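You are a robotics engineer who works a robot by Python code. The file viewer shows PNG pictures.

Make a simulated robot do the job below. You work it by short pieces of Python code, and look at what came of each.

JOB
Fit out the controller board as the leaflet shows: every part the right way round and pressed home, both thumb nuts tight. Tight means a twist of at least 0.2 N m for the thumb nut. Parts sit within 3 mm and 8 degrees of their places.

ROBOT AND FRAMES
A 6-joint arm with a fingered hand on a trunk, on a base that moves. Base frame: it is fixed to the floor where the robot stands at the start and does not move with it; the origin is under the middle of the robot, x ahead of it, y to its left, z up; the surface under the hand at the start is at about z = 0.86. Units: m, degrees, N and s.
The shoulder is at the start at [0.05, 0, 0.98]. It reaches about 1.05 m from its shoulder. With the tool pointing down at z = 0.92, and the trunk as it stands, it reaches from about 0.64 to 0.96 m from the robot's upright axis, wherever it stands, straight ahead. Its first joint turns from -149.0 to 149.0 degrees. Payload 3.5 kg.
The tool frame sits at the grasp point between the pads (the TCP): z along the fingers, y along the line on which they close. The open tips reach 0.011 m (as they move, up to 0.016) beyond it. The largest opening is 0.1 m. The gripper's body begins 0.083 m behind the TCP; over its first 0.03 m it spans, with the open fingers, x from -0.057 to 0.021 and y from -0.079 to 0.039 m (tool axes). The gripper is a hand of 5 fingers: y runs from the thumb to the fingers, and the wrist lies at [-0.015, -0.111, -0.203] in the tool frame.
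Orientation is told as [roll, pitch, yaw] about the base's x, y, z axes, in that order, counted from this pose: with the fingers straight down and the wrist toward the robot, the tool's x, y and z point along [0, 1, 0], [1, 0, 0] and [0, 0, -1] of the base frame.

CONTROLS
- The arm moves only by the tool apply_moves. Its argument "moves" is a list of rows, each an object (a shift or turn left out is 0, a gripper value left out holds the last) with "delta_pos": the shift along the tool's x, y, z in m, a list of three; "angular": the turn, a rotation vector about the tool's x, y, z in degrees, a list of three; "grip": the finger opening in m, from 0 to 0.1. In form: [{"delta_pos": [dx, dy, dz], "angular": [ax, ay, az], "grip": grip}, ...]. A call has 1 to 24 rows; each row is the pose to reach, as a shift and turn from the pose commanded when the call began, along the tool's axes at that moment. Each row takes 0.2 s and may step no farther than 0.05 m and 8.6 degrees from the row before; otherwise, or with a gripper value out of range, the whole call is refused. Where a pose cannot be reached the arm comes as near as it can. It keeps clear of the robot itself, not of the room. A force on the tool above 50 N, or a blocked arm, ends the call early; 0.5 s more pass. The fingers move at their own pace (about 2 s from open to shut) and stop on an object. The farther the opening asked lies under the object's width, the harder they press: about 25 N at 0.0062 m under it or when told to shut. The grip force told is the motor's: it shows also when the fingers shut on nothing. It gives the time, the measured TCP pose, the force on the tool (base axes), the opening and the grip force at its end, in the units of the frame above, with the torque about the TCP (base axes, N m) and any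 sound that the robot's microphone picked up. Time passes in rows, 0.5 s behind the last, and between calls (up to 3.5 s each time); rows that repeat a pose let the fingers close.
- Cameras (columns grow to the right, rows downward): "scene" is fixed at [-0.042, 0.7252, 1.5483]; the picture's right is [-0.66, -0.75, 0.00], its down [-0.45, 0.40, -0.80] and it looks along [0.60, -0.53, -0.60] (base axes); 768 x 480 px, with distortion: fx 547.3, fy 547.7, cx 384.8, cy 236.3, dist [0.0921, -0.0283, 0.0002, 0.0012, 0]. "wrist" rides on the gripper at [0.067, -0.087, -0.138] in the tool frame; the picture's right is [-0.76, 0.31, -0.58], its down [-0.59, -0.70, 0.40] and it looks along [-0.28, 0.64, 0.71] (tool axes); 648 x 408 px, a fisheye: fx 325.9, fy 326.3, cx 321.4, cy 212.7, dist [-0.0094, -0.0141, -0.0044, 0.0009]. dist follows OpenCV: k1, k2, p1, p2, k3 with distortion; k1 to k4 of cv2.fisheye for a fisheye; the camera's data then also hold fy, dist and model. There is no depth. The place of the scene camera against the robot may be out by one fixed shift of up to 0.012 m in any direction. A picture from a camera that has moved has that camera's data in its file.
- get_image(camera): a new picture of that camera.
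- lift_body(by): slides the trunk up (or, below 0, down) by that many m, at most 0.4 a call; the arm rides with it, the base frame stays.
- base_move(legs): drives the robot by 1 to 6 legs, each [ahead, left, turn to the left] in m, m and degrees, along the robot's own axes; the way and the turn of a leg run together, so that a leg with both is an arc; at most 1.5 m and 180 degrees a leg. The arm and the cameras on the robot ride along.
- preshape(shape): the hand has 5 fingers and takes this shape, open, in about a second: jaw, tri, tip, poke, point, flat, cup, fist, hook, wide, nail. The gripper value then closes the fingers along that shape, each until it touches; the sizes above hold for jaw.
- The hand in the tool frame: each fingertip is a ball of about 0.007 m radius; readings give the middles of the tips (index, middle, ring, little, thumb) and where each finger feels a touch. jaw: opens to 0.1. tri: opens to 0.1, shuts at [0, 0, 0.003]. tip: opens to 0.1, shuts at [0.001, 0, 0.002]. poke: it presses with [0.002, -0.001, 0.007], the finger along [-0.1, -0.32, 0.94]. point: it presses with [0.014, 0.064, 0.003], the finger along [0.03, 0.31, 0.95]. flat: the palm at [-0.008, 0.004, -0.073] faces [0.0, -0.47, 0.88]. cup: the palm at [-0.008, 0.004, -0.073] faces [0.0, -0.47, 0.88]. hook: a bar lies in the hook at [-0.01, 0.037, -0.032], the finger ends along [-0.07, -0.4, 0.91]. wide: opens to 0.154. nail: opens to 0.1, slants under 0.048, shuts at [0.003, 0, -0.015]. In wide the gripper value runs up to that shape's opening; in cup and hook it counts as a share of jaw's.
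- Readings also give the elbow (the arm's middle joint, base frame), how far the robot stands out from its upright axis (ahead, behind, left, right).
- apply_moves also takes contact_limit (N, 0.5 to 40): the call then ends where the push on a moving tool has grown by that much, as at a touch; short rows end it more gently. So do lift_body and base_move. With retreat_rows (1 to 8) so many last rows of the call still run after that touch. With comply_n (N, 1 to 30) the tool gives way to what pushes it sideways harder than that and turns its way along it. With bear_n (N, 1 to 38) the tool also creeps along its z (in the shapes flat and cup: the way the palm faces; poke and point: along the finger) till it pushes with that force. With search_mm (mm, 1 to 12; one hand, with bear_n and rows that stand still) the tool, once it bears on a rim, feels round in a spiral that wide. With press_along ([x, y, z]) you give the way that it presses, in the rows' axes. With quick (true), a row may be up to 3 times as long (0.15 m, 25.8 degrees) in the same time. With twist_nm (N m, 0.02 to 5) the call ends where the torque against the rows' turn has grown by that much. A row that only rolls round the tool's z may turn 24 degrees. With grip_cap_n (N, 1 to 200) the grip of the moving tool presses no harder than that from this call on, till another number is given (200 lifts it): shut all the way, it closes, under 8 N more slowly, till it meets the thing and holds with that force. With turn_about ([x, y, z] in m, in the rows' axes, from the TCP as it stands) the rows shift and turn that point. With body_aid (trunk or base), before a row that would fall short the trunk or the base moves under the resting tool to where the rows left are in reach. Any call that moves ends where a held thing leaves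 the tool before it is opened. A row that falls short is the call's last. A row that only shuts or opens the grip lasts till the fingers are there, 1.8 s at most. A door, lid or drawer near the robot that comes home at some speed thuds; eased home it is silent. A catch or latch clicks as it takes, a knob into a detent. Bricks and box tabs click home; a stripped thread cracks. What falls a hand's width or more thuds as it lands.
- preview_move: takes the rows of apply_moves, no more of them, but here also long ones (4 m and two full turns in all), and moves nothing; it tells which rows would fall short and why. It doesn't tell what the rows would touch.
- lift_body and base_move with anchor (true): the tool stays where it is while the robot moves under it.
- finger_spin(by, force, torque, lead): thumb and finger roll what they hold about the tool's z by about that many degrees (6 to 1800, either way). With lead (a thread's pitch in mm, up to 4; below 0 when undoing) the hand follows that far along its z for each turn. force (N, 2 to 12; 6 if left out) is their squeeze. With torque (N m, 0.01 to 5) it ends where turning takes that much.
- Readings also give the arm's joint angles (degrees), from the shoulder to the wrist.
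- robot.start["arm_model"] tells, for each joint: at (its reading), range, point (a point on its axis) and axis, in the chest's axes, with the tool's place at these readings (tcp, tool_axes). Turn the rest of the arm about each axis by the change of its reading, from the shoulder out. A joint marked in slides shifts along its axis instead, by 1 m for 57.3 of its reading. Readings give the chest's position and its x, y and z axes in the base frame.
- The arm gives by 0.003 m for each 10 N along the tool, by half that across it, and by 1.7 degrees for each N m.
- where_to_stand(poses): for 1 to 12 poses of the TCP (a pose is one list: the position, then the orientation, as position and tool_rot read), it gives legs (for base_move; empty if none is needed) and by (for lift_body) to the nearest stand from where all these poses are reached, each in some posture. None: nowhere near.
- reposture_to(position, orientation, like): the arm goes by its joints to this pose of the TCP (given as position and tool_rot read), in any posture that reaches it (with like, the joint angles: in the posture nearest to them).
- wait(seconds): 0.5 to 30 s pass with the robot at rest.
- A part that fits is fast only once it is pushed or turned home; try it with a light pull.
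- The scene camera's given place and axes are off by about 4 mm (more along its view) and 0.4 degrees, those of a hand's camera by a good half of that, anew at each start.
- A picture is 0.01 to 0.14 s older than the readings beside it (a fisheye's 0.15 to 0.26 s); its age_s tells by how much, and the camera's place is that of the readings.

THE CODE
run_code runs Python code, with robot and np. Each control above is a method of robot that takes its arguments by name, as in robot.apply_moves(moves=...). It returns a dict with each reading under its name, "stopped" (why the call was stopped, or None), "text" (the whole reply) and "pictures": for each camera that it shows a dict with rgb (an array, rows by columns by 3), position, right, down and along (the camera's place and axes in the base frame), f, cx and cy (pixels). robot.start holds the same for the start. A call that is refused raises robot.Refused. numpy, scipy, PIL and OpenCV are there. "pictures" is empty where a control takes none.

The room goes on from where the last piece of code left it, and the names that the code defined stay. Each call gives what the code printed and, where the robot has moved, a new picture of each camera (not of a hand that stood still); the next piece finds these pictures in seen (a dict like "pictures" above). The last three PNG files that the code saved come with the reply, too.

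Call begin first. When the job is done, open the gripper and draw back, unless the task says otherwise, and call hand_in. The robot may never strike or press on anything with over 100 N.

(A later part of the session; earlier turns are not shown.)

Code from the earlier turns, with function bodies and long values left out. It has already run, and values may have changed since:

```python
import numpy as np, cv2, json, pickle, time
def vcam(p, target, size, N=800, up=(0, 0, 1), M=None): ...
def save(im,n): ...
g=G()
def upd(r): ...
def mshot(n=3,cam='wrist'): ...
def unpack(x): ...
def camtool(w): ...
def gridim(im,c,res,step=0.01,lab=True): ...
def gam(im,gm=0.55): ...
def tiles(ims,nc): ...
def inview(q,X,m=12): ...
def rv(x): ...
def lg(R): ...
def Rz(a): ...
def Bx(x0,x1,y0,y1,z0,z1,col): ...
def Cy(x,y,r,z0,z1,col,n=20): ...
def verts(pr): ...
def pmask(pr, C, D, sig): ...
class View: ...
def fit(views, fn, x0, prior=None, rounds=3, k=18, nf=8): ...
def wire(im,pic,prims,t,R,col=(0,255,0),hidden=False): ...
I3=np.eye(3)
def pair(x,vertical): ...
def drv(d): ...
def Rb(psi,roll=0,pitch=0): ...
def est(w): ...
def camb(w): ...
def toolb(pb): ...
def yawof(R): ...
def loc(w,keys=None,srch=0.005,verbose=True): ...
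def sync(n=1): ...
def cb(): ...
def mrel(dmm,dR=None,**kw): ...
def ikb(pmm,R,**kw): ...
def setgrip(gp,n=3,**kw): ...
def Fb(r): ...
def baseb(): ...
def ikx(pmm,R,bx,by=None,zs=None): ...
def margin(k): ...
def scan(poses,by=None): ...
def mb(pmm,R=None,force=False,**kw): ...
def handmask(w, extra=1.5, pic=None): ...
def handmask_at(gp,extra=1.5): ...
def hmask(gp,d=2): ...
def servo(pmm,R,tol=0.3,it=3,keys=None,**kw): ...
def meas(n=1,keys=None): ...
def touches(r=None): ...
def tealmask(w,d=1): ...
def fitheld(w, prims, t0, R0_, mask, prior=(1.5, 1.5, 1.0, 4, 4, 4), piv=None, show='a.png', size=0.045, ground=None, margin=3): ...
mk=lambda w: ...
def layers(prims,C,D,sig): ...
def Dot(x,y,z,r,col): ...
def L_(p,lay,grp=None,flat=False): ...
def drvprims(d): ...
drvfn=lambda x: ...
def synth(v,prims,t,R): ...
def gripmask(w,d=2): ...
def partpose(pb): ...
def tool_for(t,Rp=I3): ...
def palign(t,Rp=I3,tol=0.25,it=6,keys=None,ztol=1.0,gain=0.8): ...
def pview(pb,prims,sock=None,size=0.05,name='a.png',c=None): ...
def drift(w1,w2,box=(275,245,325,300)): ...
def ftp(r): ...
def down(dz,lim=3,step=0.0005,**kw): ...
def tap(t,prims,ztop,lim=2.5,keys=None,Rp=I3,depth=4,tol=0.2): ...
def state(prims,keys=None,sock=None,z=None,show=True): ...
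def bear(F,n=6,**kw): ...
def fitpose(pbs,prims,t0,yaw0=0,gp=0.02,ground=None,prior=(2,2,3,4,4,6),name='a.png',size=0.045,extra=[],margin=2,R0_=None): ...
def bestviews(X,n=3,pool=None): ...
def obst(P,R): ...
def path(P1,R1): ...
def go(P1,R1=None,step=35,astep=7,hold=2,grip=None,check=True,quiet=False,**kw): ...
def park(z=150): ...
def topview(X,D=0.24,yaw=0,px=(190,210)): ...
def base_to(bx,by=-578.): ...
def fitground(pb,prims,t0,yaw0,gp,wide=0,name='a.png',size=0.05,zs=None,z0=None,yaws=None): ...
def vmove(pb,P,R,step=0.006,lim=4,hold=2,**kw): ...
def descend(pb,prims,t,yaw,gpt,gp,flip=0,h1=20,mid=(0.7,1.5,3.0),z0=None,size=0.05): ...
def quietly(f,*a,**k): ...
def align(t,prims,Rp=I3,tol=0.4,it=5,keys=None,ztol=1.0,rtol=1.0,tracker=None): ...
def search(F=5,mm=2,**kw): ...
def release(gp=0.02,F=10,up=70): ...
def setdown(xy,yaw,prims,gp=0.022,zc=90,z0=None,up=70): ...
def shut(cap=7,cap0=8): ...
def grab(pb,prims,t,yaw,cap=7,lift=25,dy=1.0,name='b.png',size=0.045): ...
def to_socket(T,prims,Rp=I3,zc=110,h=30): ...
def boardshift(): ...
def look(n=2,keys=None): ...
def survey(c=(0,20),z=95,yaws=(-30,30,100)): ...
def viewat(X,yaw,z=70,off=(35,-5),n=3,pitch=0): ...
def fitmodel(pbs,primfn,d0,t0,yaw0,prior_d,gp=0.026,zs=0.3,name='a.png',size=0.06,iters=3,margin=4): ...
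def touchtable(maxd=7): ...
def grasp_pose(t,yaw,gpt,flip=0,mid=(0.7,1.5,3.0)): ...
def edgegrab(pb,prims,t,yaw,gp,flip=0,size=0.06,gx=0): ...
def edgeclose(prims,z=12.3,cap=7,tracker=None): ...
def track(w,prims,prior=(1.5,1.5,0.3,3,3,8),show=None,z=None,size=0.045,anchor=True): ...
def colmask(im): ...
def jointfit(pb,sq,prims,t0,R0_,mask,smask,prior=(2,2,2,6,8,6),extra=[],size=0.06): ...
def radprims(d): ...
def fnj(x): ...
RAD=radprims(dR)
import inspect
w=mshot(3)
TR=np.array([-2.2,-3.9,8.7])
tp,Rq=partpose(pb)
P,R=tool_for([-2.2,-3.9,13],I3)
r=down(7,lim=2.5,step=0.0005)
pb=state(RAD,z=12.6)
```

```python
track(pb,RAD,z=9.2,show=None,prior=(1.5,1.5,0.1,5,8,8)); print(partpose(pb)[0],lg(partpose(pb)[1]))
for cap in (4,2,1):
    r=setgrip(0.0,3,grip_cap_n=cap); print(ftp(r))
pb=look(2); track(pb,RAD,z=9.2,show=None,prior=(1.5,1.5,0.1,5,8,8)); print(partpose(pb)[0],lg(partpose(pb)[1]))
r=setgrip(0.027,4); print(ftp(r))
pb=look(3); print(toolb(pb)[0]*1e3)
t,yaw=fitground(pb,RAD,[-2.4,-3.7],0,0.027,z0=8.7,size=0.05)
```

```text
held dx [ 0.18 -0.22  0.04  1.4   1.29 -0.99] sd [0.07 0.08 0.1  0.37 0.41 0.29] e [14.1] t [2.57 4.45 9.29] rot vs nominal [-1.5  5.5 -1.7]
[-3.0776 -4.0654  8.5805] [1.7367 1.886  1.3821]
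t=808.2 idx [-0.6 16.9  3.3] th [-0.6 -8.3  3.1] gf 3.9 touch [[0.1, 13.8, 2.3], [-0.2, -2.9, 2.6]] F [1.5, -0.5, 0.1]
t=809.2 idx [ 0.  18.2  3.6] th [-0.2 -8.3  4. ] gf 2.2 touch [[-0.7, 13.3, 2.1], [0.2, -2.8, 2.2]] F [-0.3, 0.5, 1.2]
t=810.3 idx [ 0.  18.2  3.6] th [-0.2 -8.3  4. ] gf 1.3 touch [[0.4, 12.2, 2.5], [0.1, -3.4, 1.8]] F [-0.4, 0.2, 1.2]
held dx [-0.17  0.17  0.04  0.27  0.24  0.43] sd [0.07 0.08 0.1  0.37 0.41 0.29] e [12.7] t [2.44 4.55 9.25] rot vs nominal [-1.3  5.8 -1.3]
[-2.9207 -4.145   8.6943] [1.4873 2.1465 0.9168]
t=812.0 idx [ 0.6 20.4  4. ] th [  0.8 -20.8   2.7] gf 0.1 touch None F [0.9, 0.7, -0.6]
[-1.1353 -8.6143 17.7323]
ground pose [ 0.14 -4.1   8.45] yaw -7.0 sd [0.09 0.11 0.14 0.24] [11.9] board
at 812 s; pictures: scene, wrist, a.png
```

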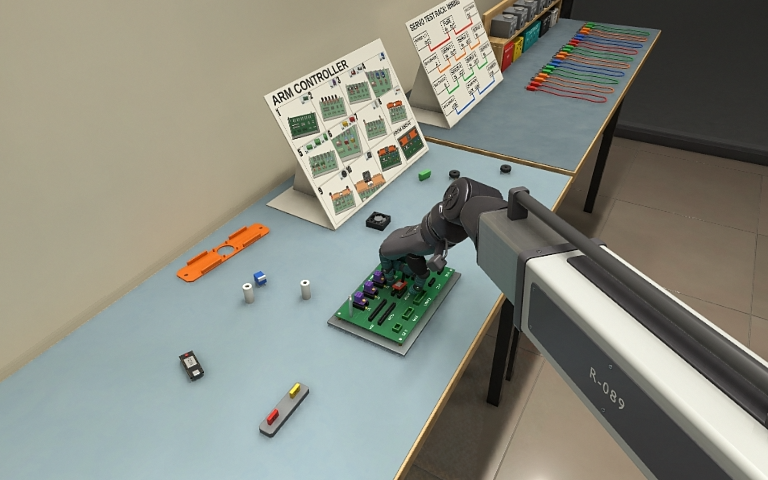

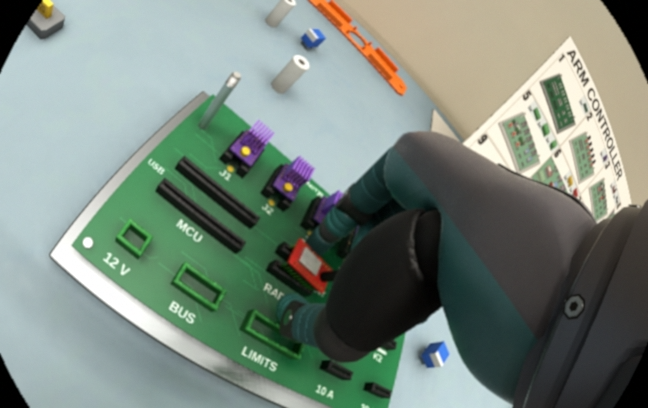

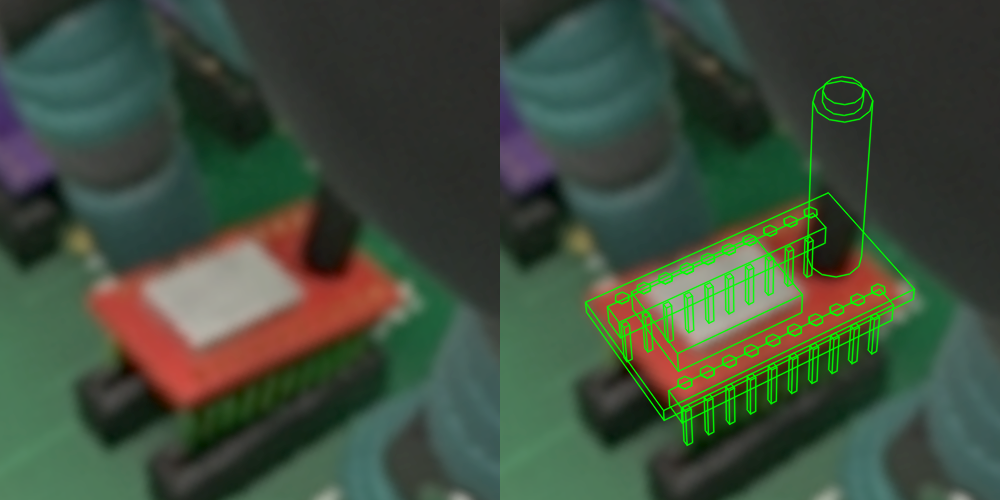

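```python
V=[pb]
r=mrel([0,0,30],step=0.004,contact_limit=3,quiet=True); print(r['stopped'])
V.append(look(3))
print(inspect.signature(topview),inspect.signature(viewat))
P0,R0_=cb()
go([P0[0],P0[1],75],R0_,quiet=True,hold=0)
go([40,25,70],Rb(0,pitch=1),quiet=True); V.append(look(3))
go([10,-30,70],Rb(-60,pitch=1),quiet=True); V.append(look(3))
print([v['ok'] for v in V])
ims=[gam(vcam(v,np.array([-2,-4,14])*1e-3,0.06,500)['rgb'],0.7) for v in V]
save(tiles(ims,2),'a.png')
```

```text
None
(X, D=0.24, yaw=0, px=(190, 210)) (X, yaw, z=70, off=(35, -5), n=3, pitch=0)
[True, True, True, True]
at 818 s; pictures: scene, wrist, a.png
```

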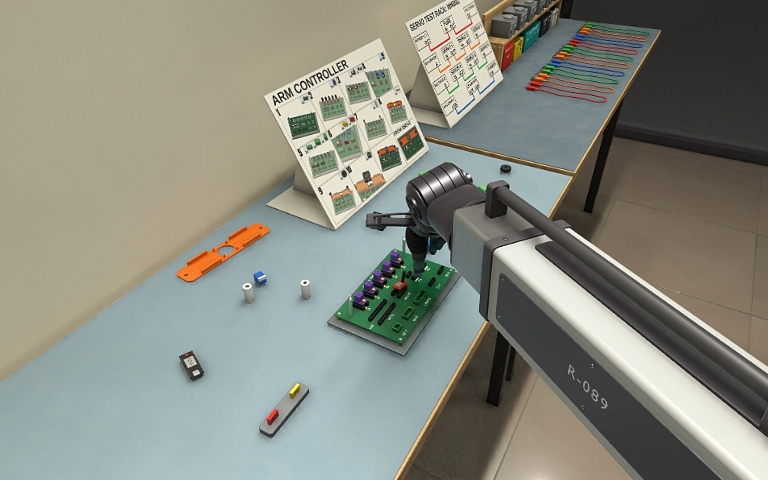

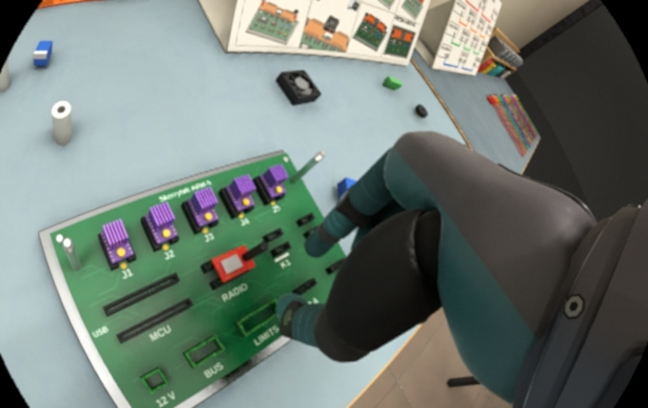

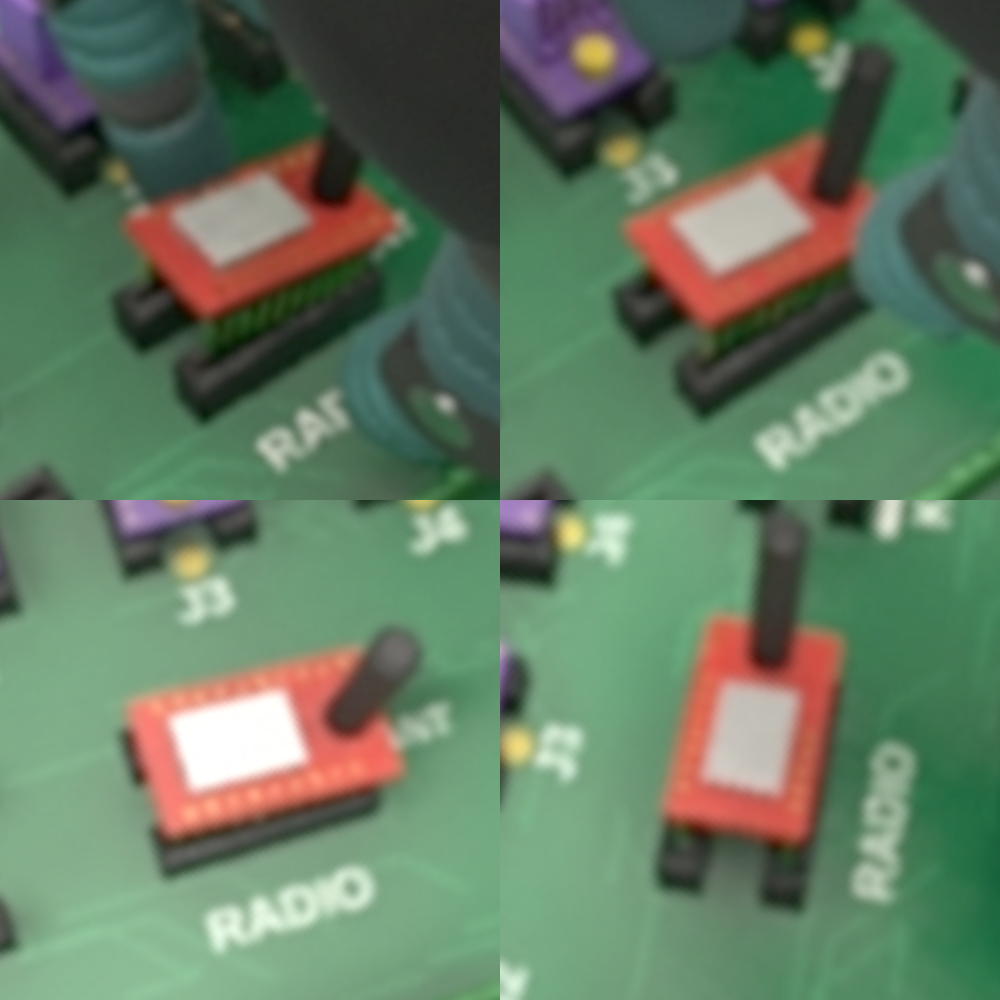

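```python
out=fitpose(V,RAD,[-1,-4,7],0,gp=0.027,prior=(3,3,3,6,15,6),size=0.05,R0_=rv([0,12,0]))
print(out)
```

```text
pose [-2.05 -3.87  8.87] tilt [ 2.4 -1. ] yaw -0.1 sd [0.03 0.03 0.06 0.07 0.08 0.07] [ 9.7 10.1 11.6 12. ]
(array([-2.0498, -3.868 ,  8.8746]), array([[ 0.9815,  0.0095,  0.1913],
       [-0.0013,  0.9991, -0.0427],
       [-0.1915,  0.0417,  0.9806]]))
at 818 s; pictures: a.png
```

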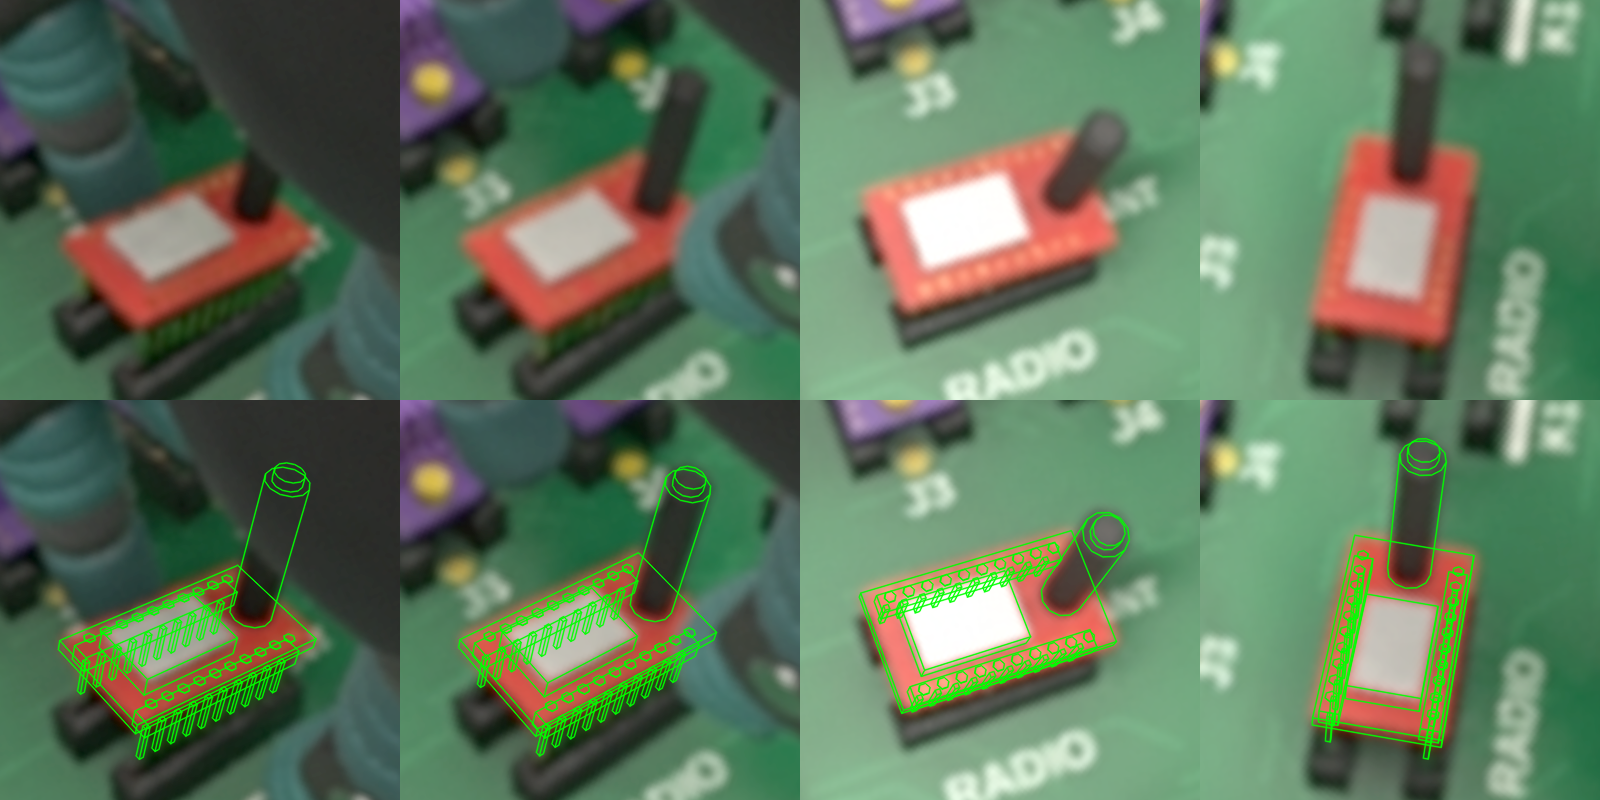

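```python
go([-66,-18,100],Rb(-90),quiet=True)
r=upd(robot.preshape(shape='point')); print(r['text'])
pb=look(2); save(gam(pb['rgb']),'a.png')
```

```text
time_s: 821.0
position: [0.4491, 0.2885, 0.9801]
tool_rot: [0.2, 0.1, -70.9]
wrist_force: [-0.5, 0.5, 0.1]
ft_torque: [0.03, 0.0, -0.02]
width: 0.0
grasp_force: 0.0
shape: point
fingertips: [[0.0138, 0.0638, -0.0042], [-0.0088, -0.017, -0.0419], [-0.0241, -0.021, -0.0447], [-0.0348, -0.0165, -0.0458], [0.0185, 0.0316, -0.0241]]
joint angles: [24.4, 88.6, 0.0, 3.5, -34.5, -74.2, 70.7]
elbow: [0.3017, 0.3972, 1.1852]
trunk travel left (down, up): [-0.691, 0.019]
robot x, y, heading: [-0.1852, 0.4296, 19.1]
stands out: [0.642, 0.326, 0.31, 0.408]
chest position: [-0.1883, 0.4278, 1.1946]
chest axes: [[0.947, 0.3214, 0.0008], [-0.3214, 0.947, -0.0001], [-0.0008, -0.0001, 1.0]]
at 821 s; pictures: scene, wrist, a.png
```

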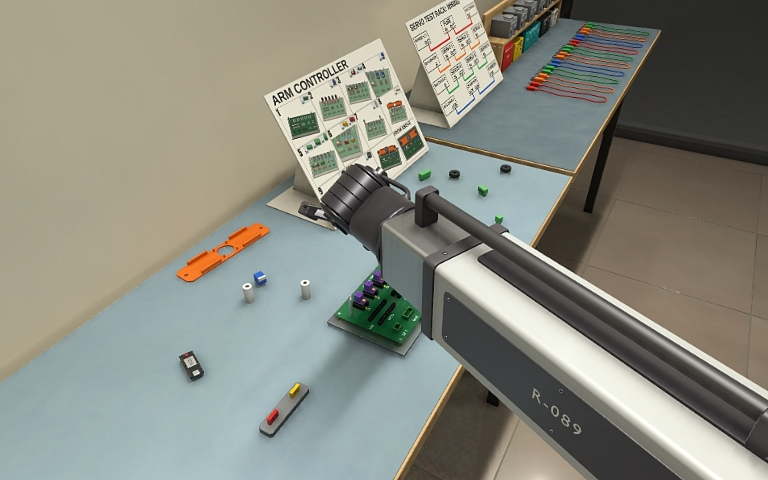

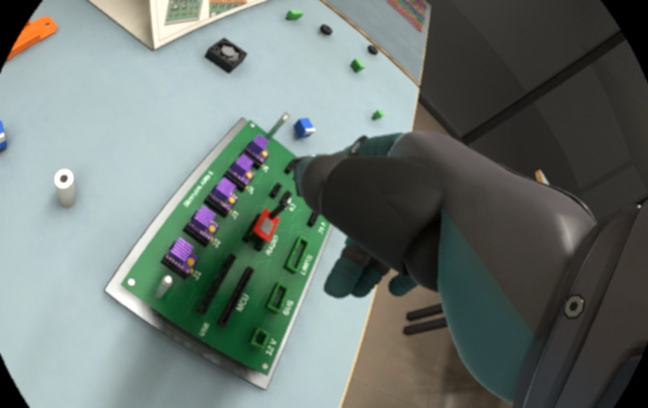

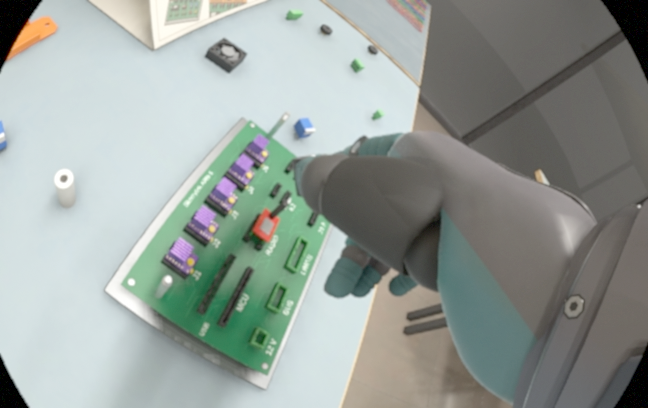

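```python
r=upd(robot.preshape(shape='poke')); print(r['fingertips'])
pb=look(2); save(gam(pb['rgb']),'a.png')
```

```text
[[0.0015, 0.0049, 0.0011], [-0.0088, -0.0083, -0.0258], [-0.0242, -0.0147, -0.0351], [-0.0363, -0.0129, -0.0412], [0.0109, 0.0006, -0.037]]
at 823 s; pictures: scene, wrist, a.png
```

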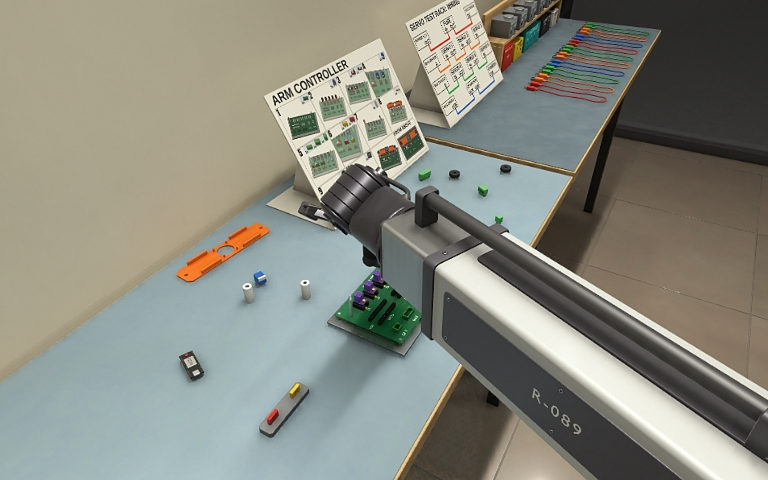

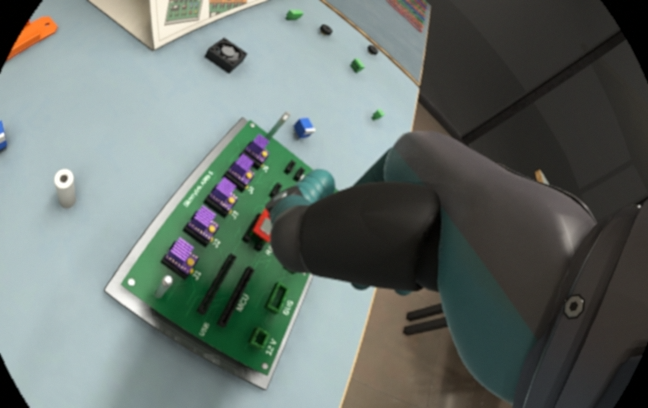

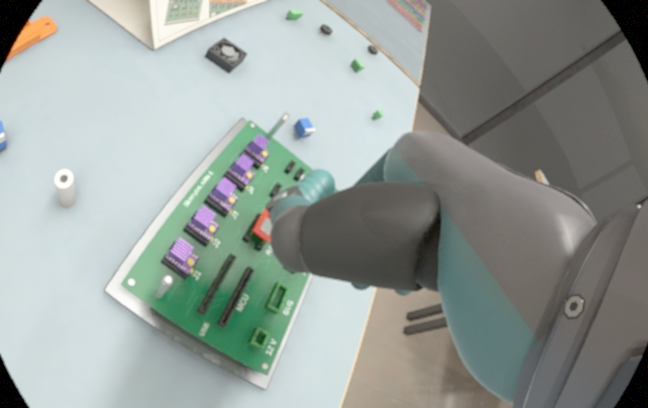

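```python
r=upd(robot.preshape(shape='point')); PT=np.array(r['fingertips'][0])*1e3; print(PT)
PT=np.array([13.8,63.8,-4.0])
def ptool(c,R): return np.array(c,float)-R@PT
R=Rb(-90)
c=np.array([-1.6,-4.7,28.4])
P=ptool(c,R); print(ikb(P,R),ikb(P-[0,0,8],R))
go(P+[0,0,25],R,step=15,quiet=True); pb=look(2); print(pb['ok'])
r=vmove(pb,P+[0,0,4],R,step=0.004,lim=2); print(r['stopped'])
for i in range(3):
    pb=look(2); p,Rt=toolb(pb); cc=p*1e3+Rt@PT; d=c+[0,0,4]-cc; print(pb['ok'],cc,lg(R@Rt.T))
    if abs(d[:2]).max()<0.5: break
    mrel(d*0.8,hold=3,quiet=True,contact_limit=2)
save(gam(vcam(pb,np.array([-2,-4,18])*1e-3,0.08,700)['rgb'],0.7),'a.png')
```

```text
[13.8 62.8 -4. ]
{'yaw': -24.6, 'el': -9.1, 'L': 0.551, 'bend': 68.0, 'ok': True} {'yaw': -24.6, 'el': -9.9, 'L': 0.552, 'bend': 67.4, 'ok': True}
True
None
True [-2.0772 -4.406  32.8914] [-0.1718  0.0816 -0.1606]
at 827 s; pictures: scene, wrist, a.png
```

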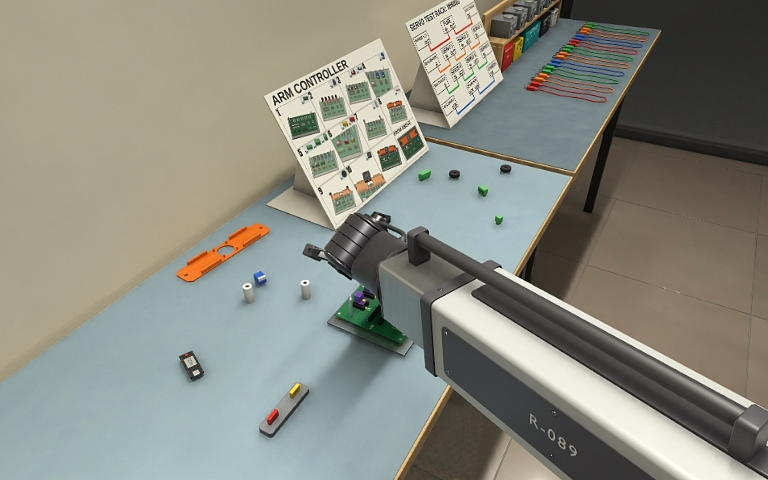

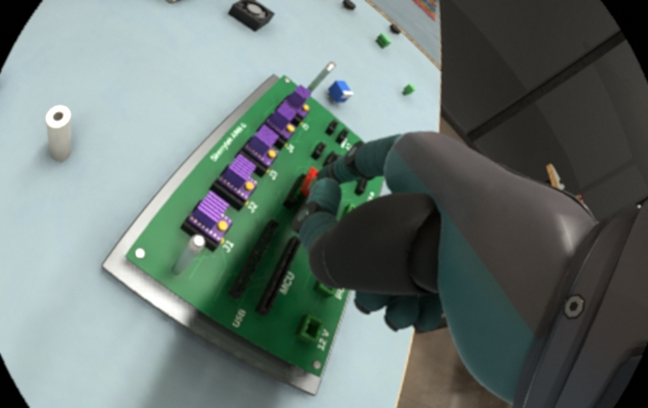

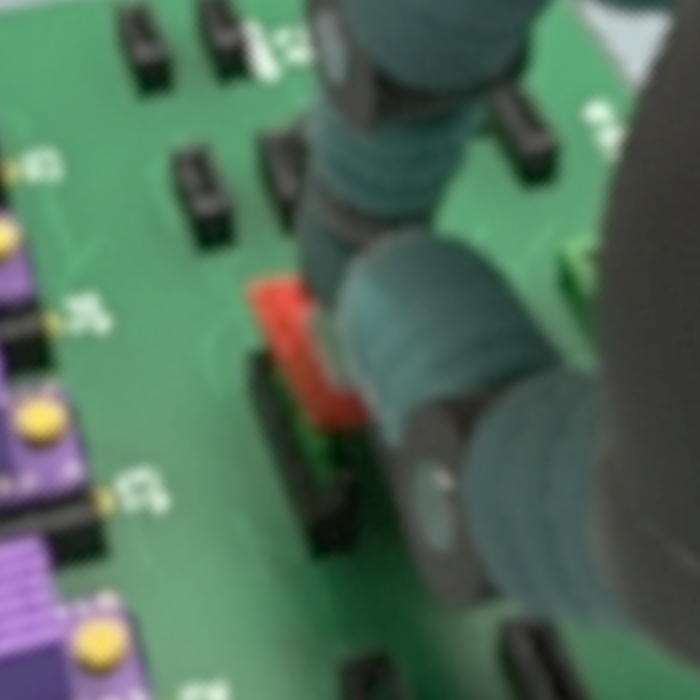

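```python
def fing(n=2,show='a.png',c=(-2,-4,14),size=0.07):
    pb=look(n); p,Rt=toolb(pb); cc=p*1e3+Rt@PT; print('ball',cc.round(2),pb['ok'],ftp(g.r))
    if show: save(gam(vcam(pb,np.array(c)*1e-3,size,600)['rgb'],0.7),show)
    return pb,cc
r=down(7,lim=1.5,step=0.0005); pb,cc=fing(show='a.png')
```

```text
stopped: stopped in row 14: the force on the tool changed by as much as was asked; the commanded po
t=830.9 idx [13.8 61.1 -2.1] th [ 18.6  29.9 -24.1] gf 0.0 touch [[13.8, 60.4, 2.8], None] F [-0.1, 0.1, 1.2] Fb [-0.1 -0.1  1.2] []
ball [-2.43 -4.23 27.04] True t=830.9 idx [13.8 61.1 -2.1] th [ 18.6  29.9 -24.1] gf 0.0 touch [[13.8, 60.4, 2.8], None] F [-0.1, 0.1, 1.2]
at 831 s; pictures: scene, wrist, a.png
```

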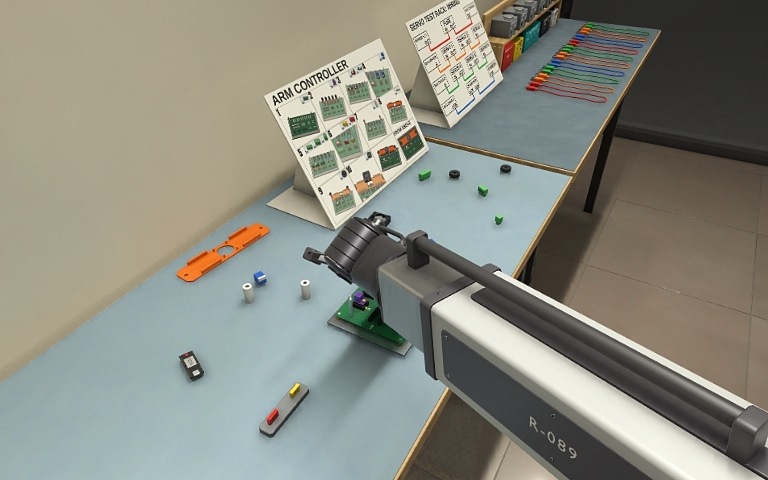

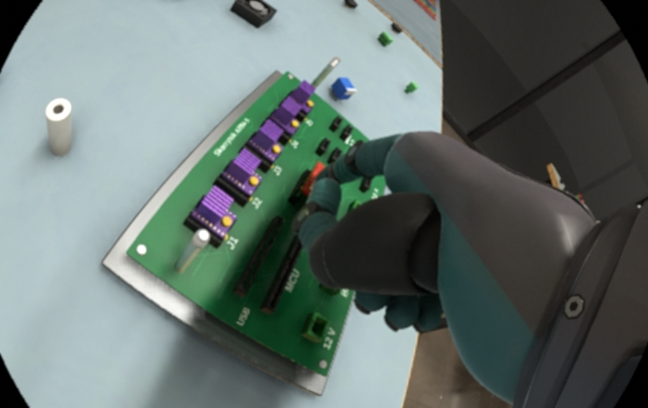

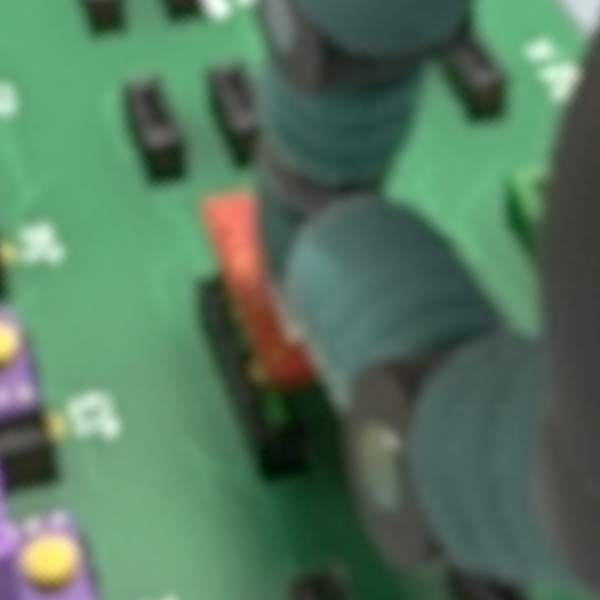

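```python
v=vcam(pb,np.array([-2,-4,14])*1e-3,0.06,600); im=gam(v['rgb'],0.7)
simple=[p for p in RAD if p.get('grp') in ('pcb','can','hd')]
save(np.hstack([wire(im.copy(),v,simple,np.array([-2.05,-3.87,8.8])*1e-3,I3),wire(im.copy(),v,simple,out[0]*1e-3,out[1])]),'a.png')
```

```text
at 831 s; pictures: a.png
```

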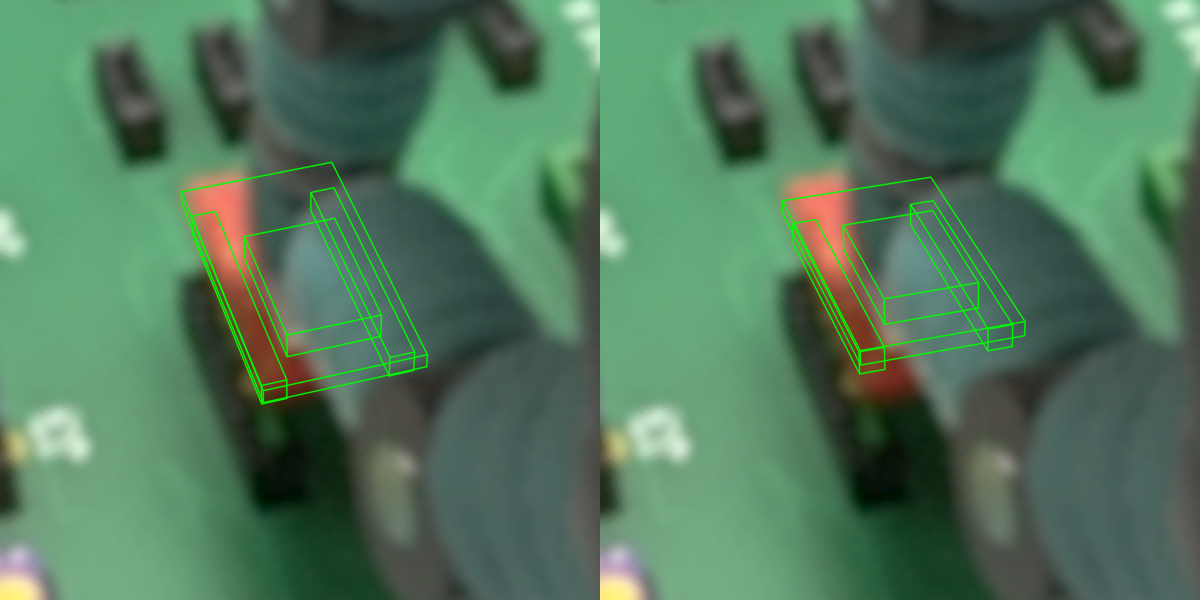

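```python
mrel([1.2,0.3,0],hold=2,quiet=True)
r=bear(7,10,press_along=[0,0,1]); pb,cc=fing(show=None)
v=vcam(pb,np.array([-2,-4,14])*1e-3,0.06,600); im=gam(v['rgb'],0.7)
save(np.hstack([wire(im.copy(),v,simple,np.array([-2.05,-3.87,8.8])*1e-3,I3),wire(im.copy(),v,simple,np.array([-2.05,-3.87,3.5])*1e-3,I3)]),'a.png')
```

```text
bear 7 t=834.1 idx [14.1 63.3 -4.3] th [ 18.6  29.9 -24.1] gf 0.1 touch [[13.5, 63.2, 1.7], None] F [-0.5, 1.9, 6.8] mean [-0.74, 1.27, 5.06] | []
ball [-1.13 -4.26 25.02] True t=834.1 idx [14.1 63.3 -4.3] th [ 18.6  29.9 -24.1] gf 0.1 touch [[13.5, 63.2, 1.7], None] F [-0.5, 1.9, 6.8]
at 834 s; pictures: scene, wrist, a.png
```

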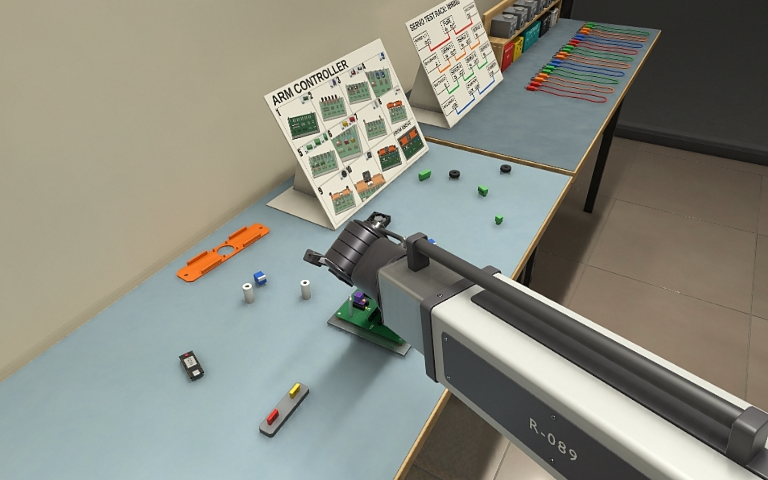

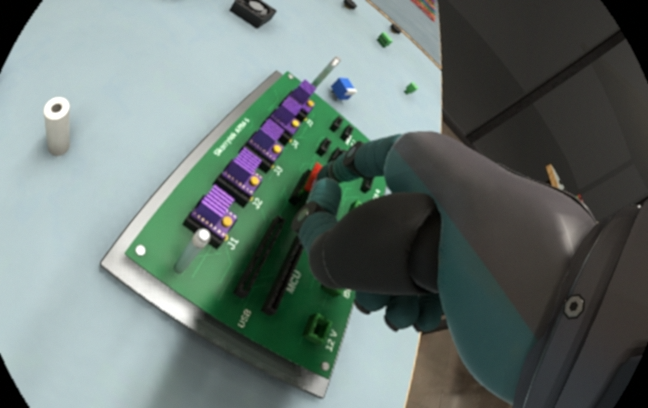

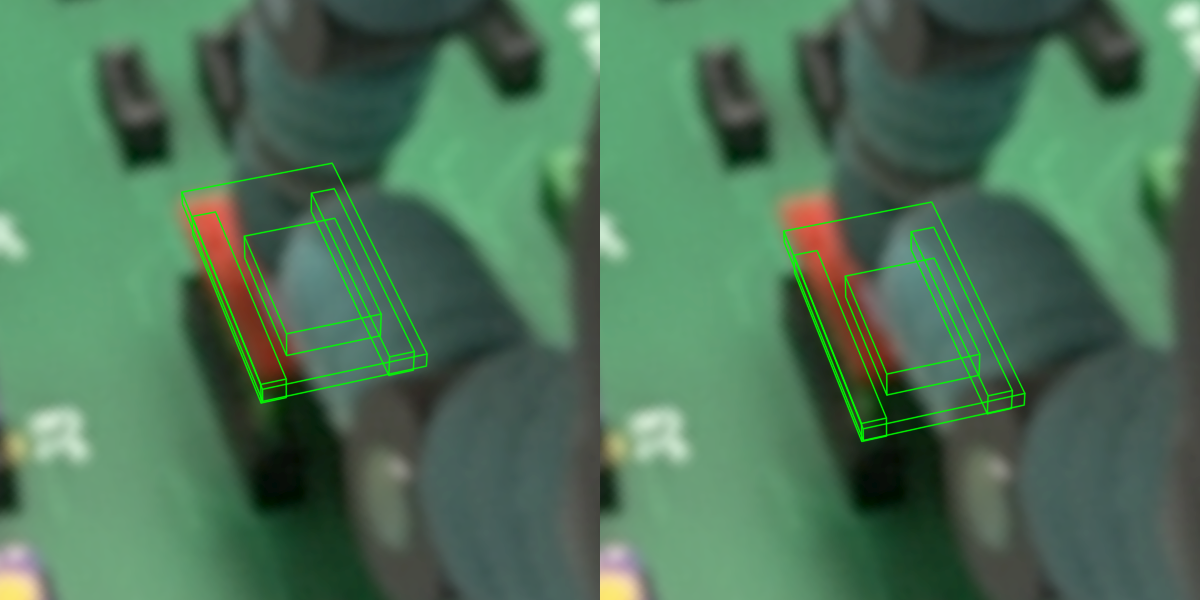

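```python
def radshow(pb):
    v=vcam(pb,np.array([-2,-4,14])*1e-3,0.06,600); im=gam(v['rgb'],0.7)
    save(np.hstack([wire(im.copy(),v,simple,np.array([-2.05,-3.87,8.8])*1e-3,I3),wire(im.copy(),v,simple,np.array([-2.05,-3.87,3.5])*1e-3,I3)]),'a.png')
r=mrel([-1.8,0,0],hold=3,quiet=True,step=0.0006); print(r['text'].split('\n')[-1],[l for l in r['text'].split('\n') if 'heard' in l])
pb,cc=fing(show=None); radshow(pb)
```

```text
chest axes: [[0.947, 0.3214, 0.0011], [-0.3214, 0.947, -0.0004], [-0.0012, 0.0001, 1.0]] []
ball [-3.17 -4.55 24.08] True t=835.9 idx [14.3 62.1 -4.3] th [ 18.6  29.9 -24.1] gf 0.0 touch [[14.2, 63.2, 1.1], None] F [0.1, 0.9, 5.3]
at 836 s; pictures: scene, wrist, a.png
```

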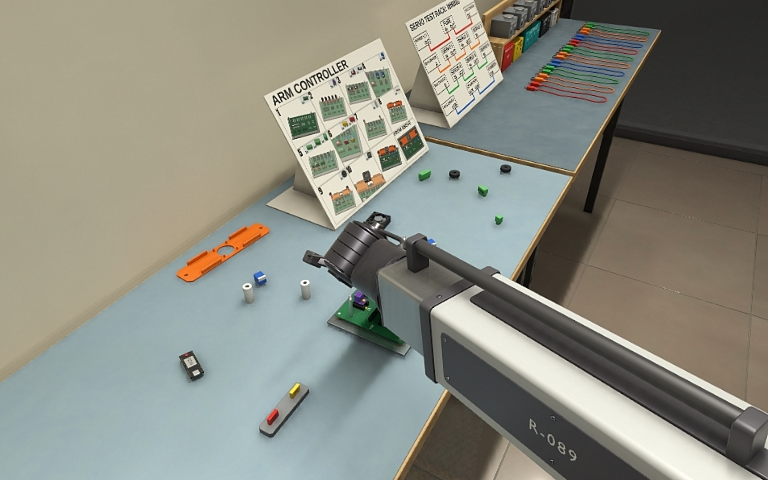

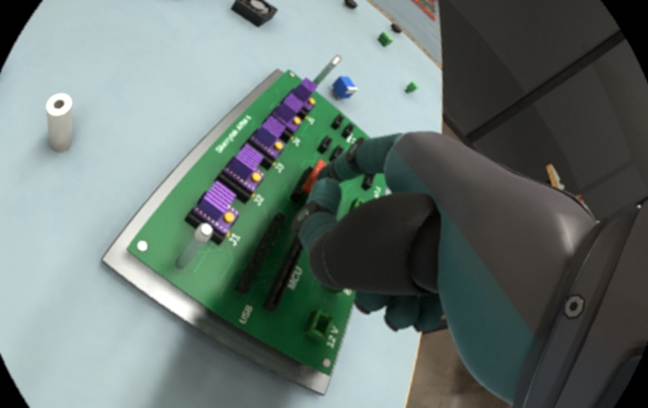

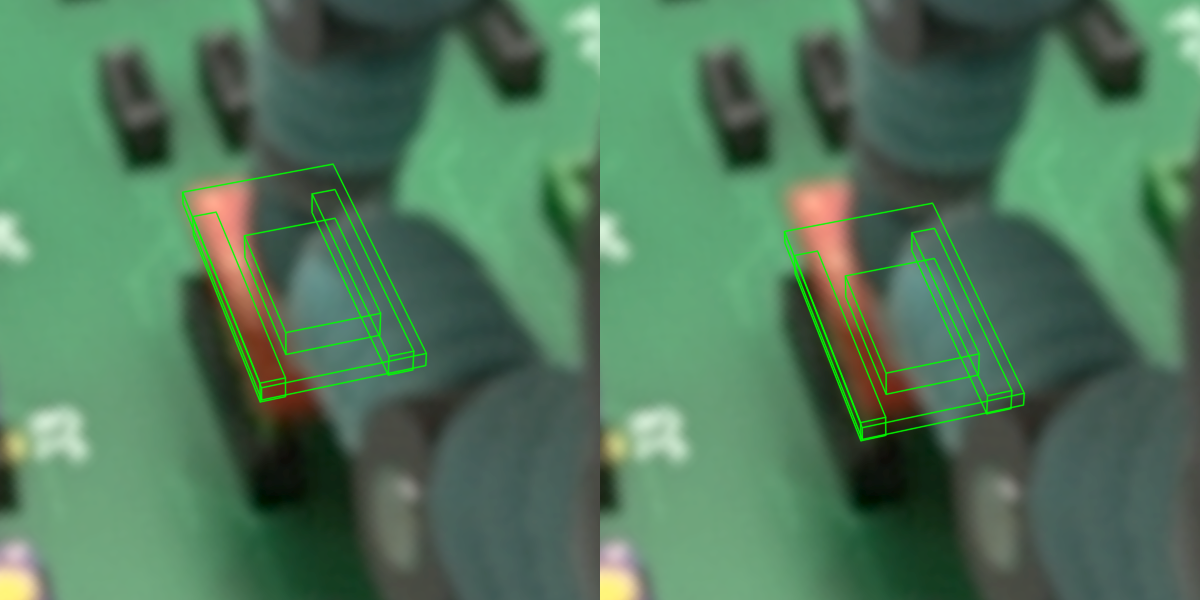

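```python
r=mrel([0.7,0.3,0],hold=2,quiet=True,step=0.0006); print([l for l in r['text'].split('\n') if 'heard' in l])
r=bear(12,10,press_along=[0,0,1]); pb,cc=fing(show=None); radshow(pb)
```

```text
[]
bear 12 t=839.6 idx [14.1 61.2 -2.5] th [ 18.6  29.9 -24.1] gf 0.1 touch [[13.5, 61.3, 0.9], None] F [-1.9, 3.6, 12.7] mean [-1.32, 2.76, 9.42] | []
ball [-1.81 -3.82 22.1 ] True t=839.6 idx [14.1 61.2 -2.5] th [ 18.6  29.9 -24.1] gf 0.1 touch [[13.5, 61.3, 0.9], None] F [-1.9, 3.6, 12.7]
at 840 s; pictures: scene, wrist, a.png
```

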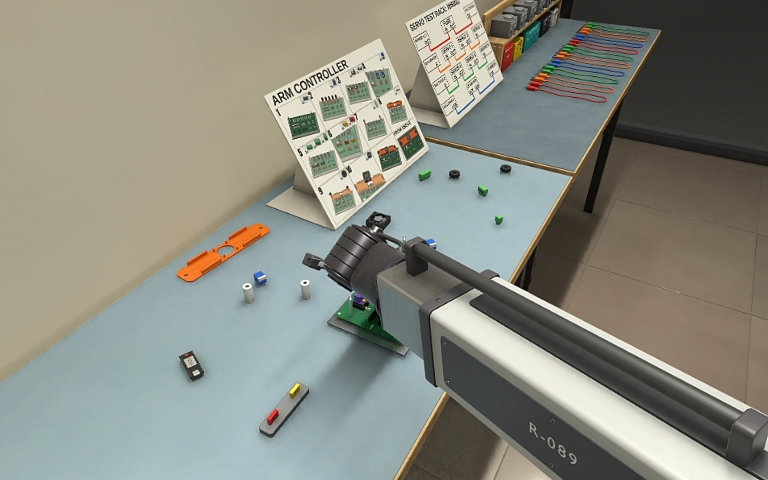

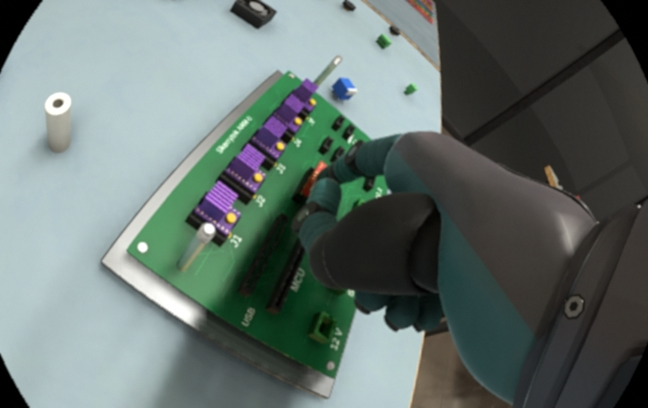

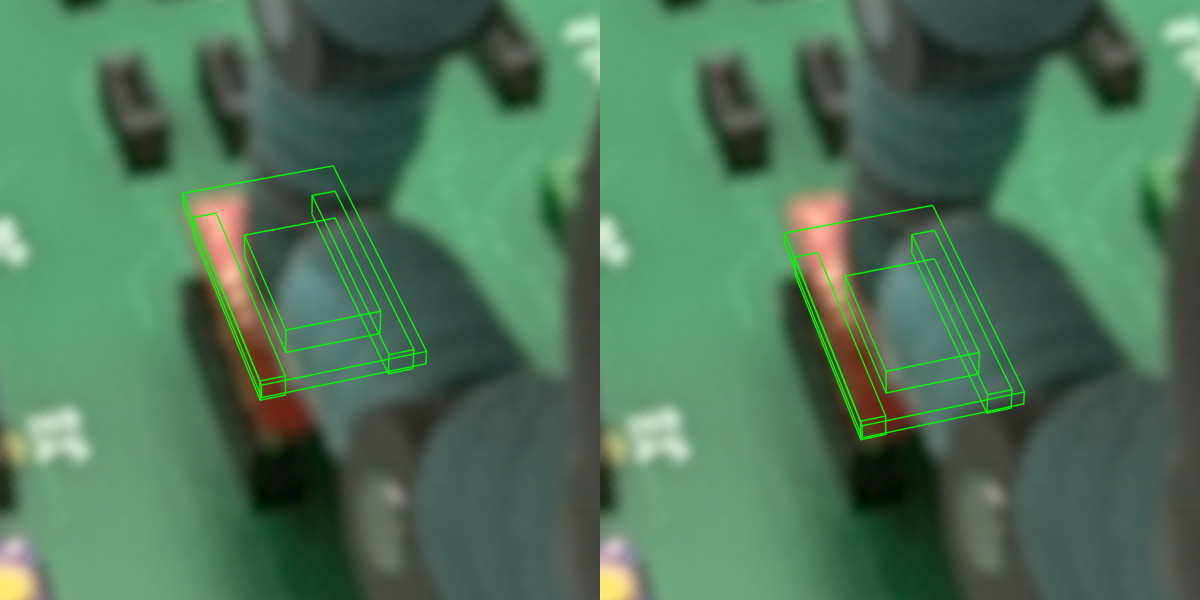

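```python
r=mrel([1.5,0,0],hold=2,quiet=True,step=0.0006); print(ftp(r),[l for l in r['text'].split('\n') if 'heard' in l])
r=bear(16,10,press_along=[0,0,1]); pb,cc=fing(show=None); radshow(pb)
```

```text
t=841.1 idx [14.1 61.2 -2.5] th [ 18.6  29.9 -24.1] gf 0.1 touch [[14.4, 63.0, 0.1], None] F [-3.2, 5.5, 12.2] []
bear 16 t=843.3 idx [13.8 63.7 -4.5] th [ 18.6  29.9 -24.1] gf 0.1 touch [[13.6, 65.3, 0.1], None] F [-2.5, 4.8, 12.8] mean [-3.92, 6.77, 14.04] | ['heard: snap']
ball [-1.62 -3.29 19.29] True t=843.3 idx [13.8 63.7 -4.5] th [ 18.6  29.9 -24.1] gf 0.1 touch [[13.6, 65.3, 0.1], None] F [-2.5, 4.8, 12.8]
at 843 s; pictures: scene, wrist, a.png
```

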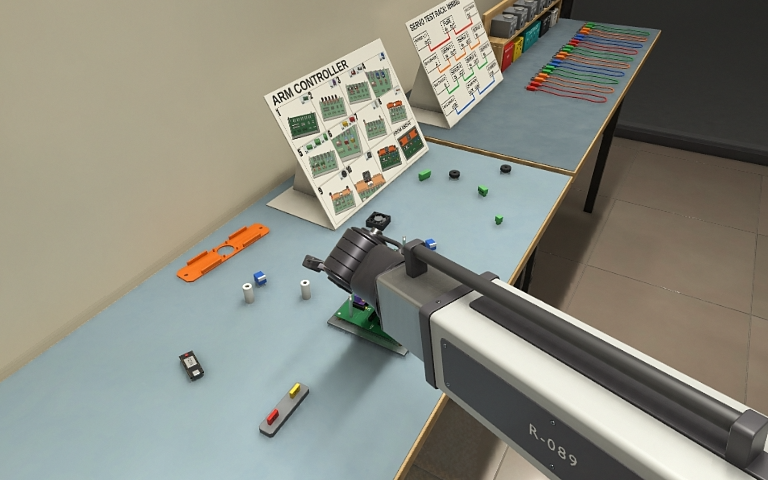

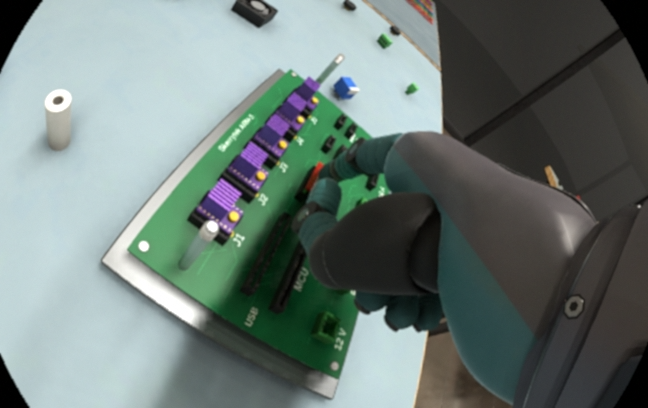

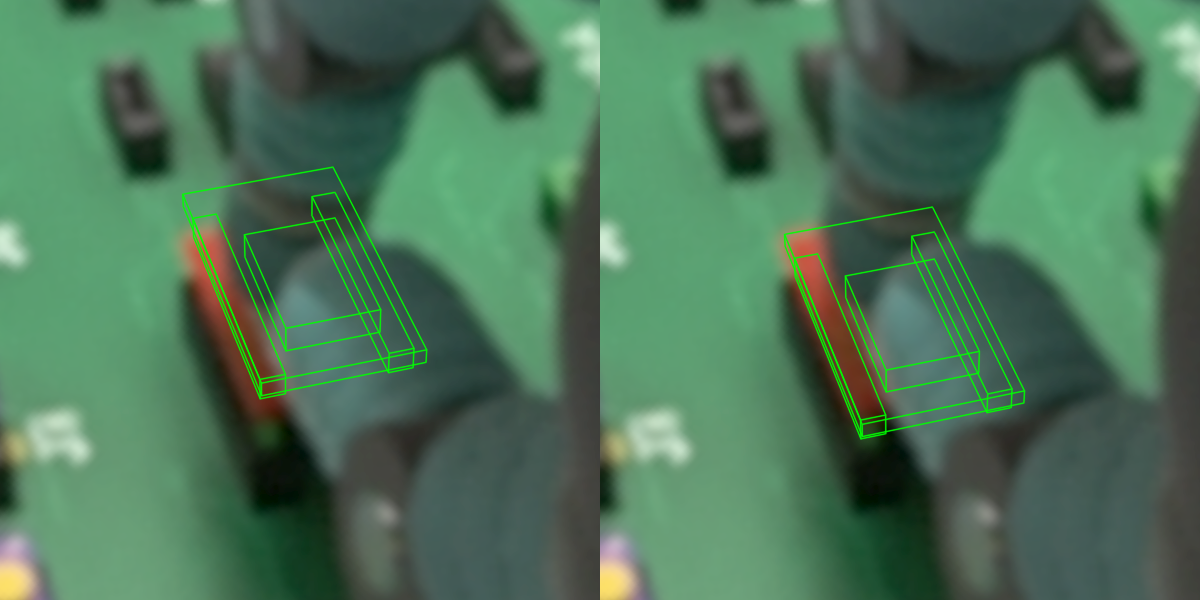

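```python
r=mrel([-2.5,-0.5,0],hold=2,quiet=True,step=0.0006); print(ftp(r),[l for l in r['text'].split('\n') if 'heard' in l])
r=bear(14,6,press_along=[0,0,1])
r=mrel([0,0,8],hold=0,quiet=True,step=0.002); r=mrel([-5,0,50],hold=1,quiet=True,step=0.01)
go([-30,-18,100],Rb(-70),quiet=True)
r=upd(robot.preshape(shape='tip')); r=setgrip(0.027,4,grip_cap_n=7); print(ftp(r))
V=[]
go([10,-30,70],Rb(-60,pitch=1),quiet=True); V.append(look(3))
go([40,25,70],Rb(0,pitch=1),quiet=True); V.append(look(3))
go([15,20,62],Rb(10,pitch=1),quiet=True); V.append(look(3))
print([v['ok'] for v in V])
out=fitpose(V,RAD,[-2.1,-3.9,3.6],0,gp=0.027,prior=(3,3,3,6,6,6),size=0.05)
```

```text
t=845.2 idx [15.3 65.4 -5.2] th [ 18.6  29.9 -24.1] gf 0.0 touch [[15.5, 65.7, -1.0], None] F [-0.6, 2.4, 9.8] []
bear 14 t=846.6 idx [13.2 64.7 -5. ] th [ 18.6  29.9 -24.1] gf 0.1 touch [[13.6, 64.2, 0.0], None] F [0.3, 1.6, 13.2] mean [-0.47, 2.52, 13.25] | []
resync [ 2.2 -2.6 -6.5]
t=854.3 idx [ 0.  20.5  3.7] th [ -0.6 -20.7   2.4] gf 0.0 touch None F [0.4, 0.1, -0.5]
[True, True, True]
pose [-2.   -3.88  2.37] tilt [ 0.4 -0.7] yaw 0.2 sd [0.04 0.04 0.07 0.17 0.16 0.08] [13.6  9.3 11.6]
at 859 s; pictures: scene, wrist, a.png
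```

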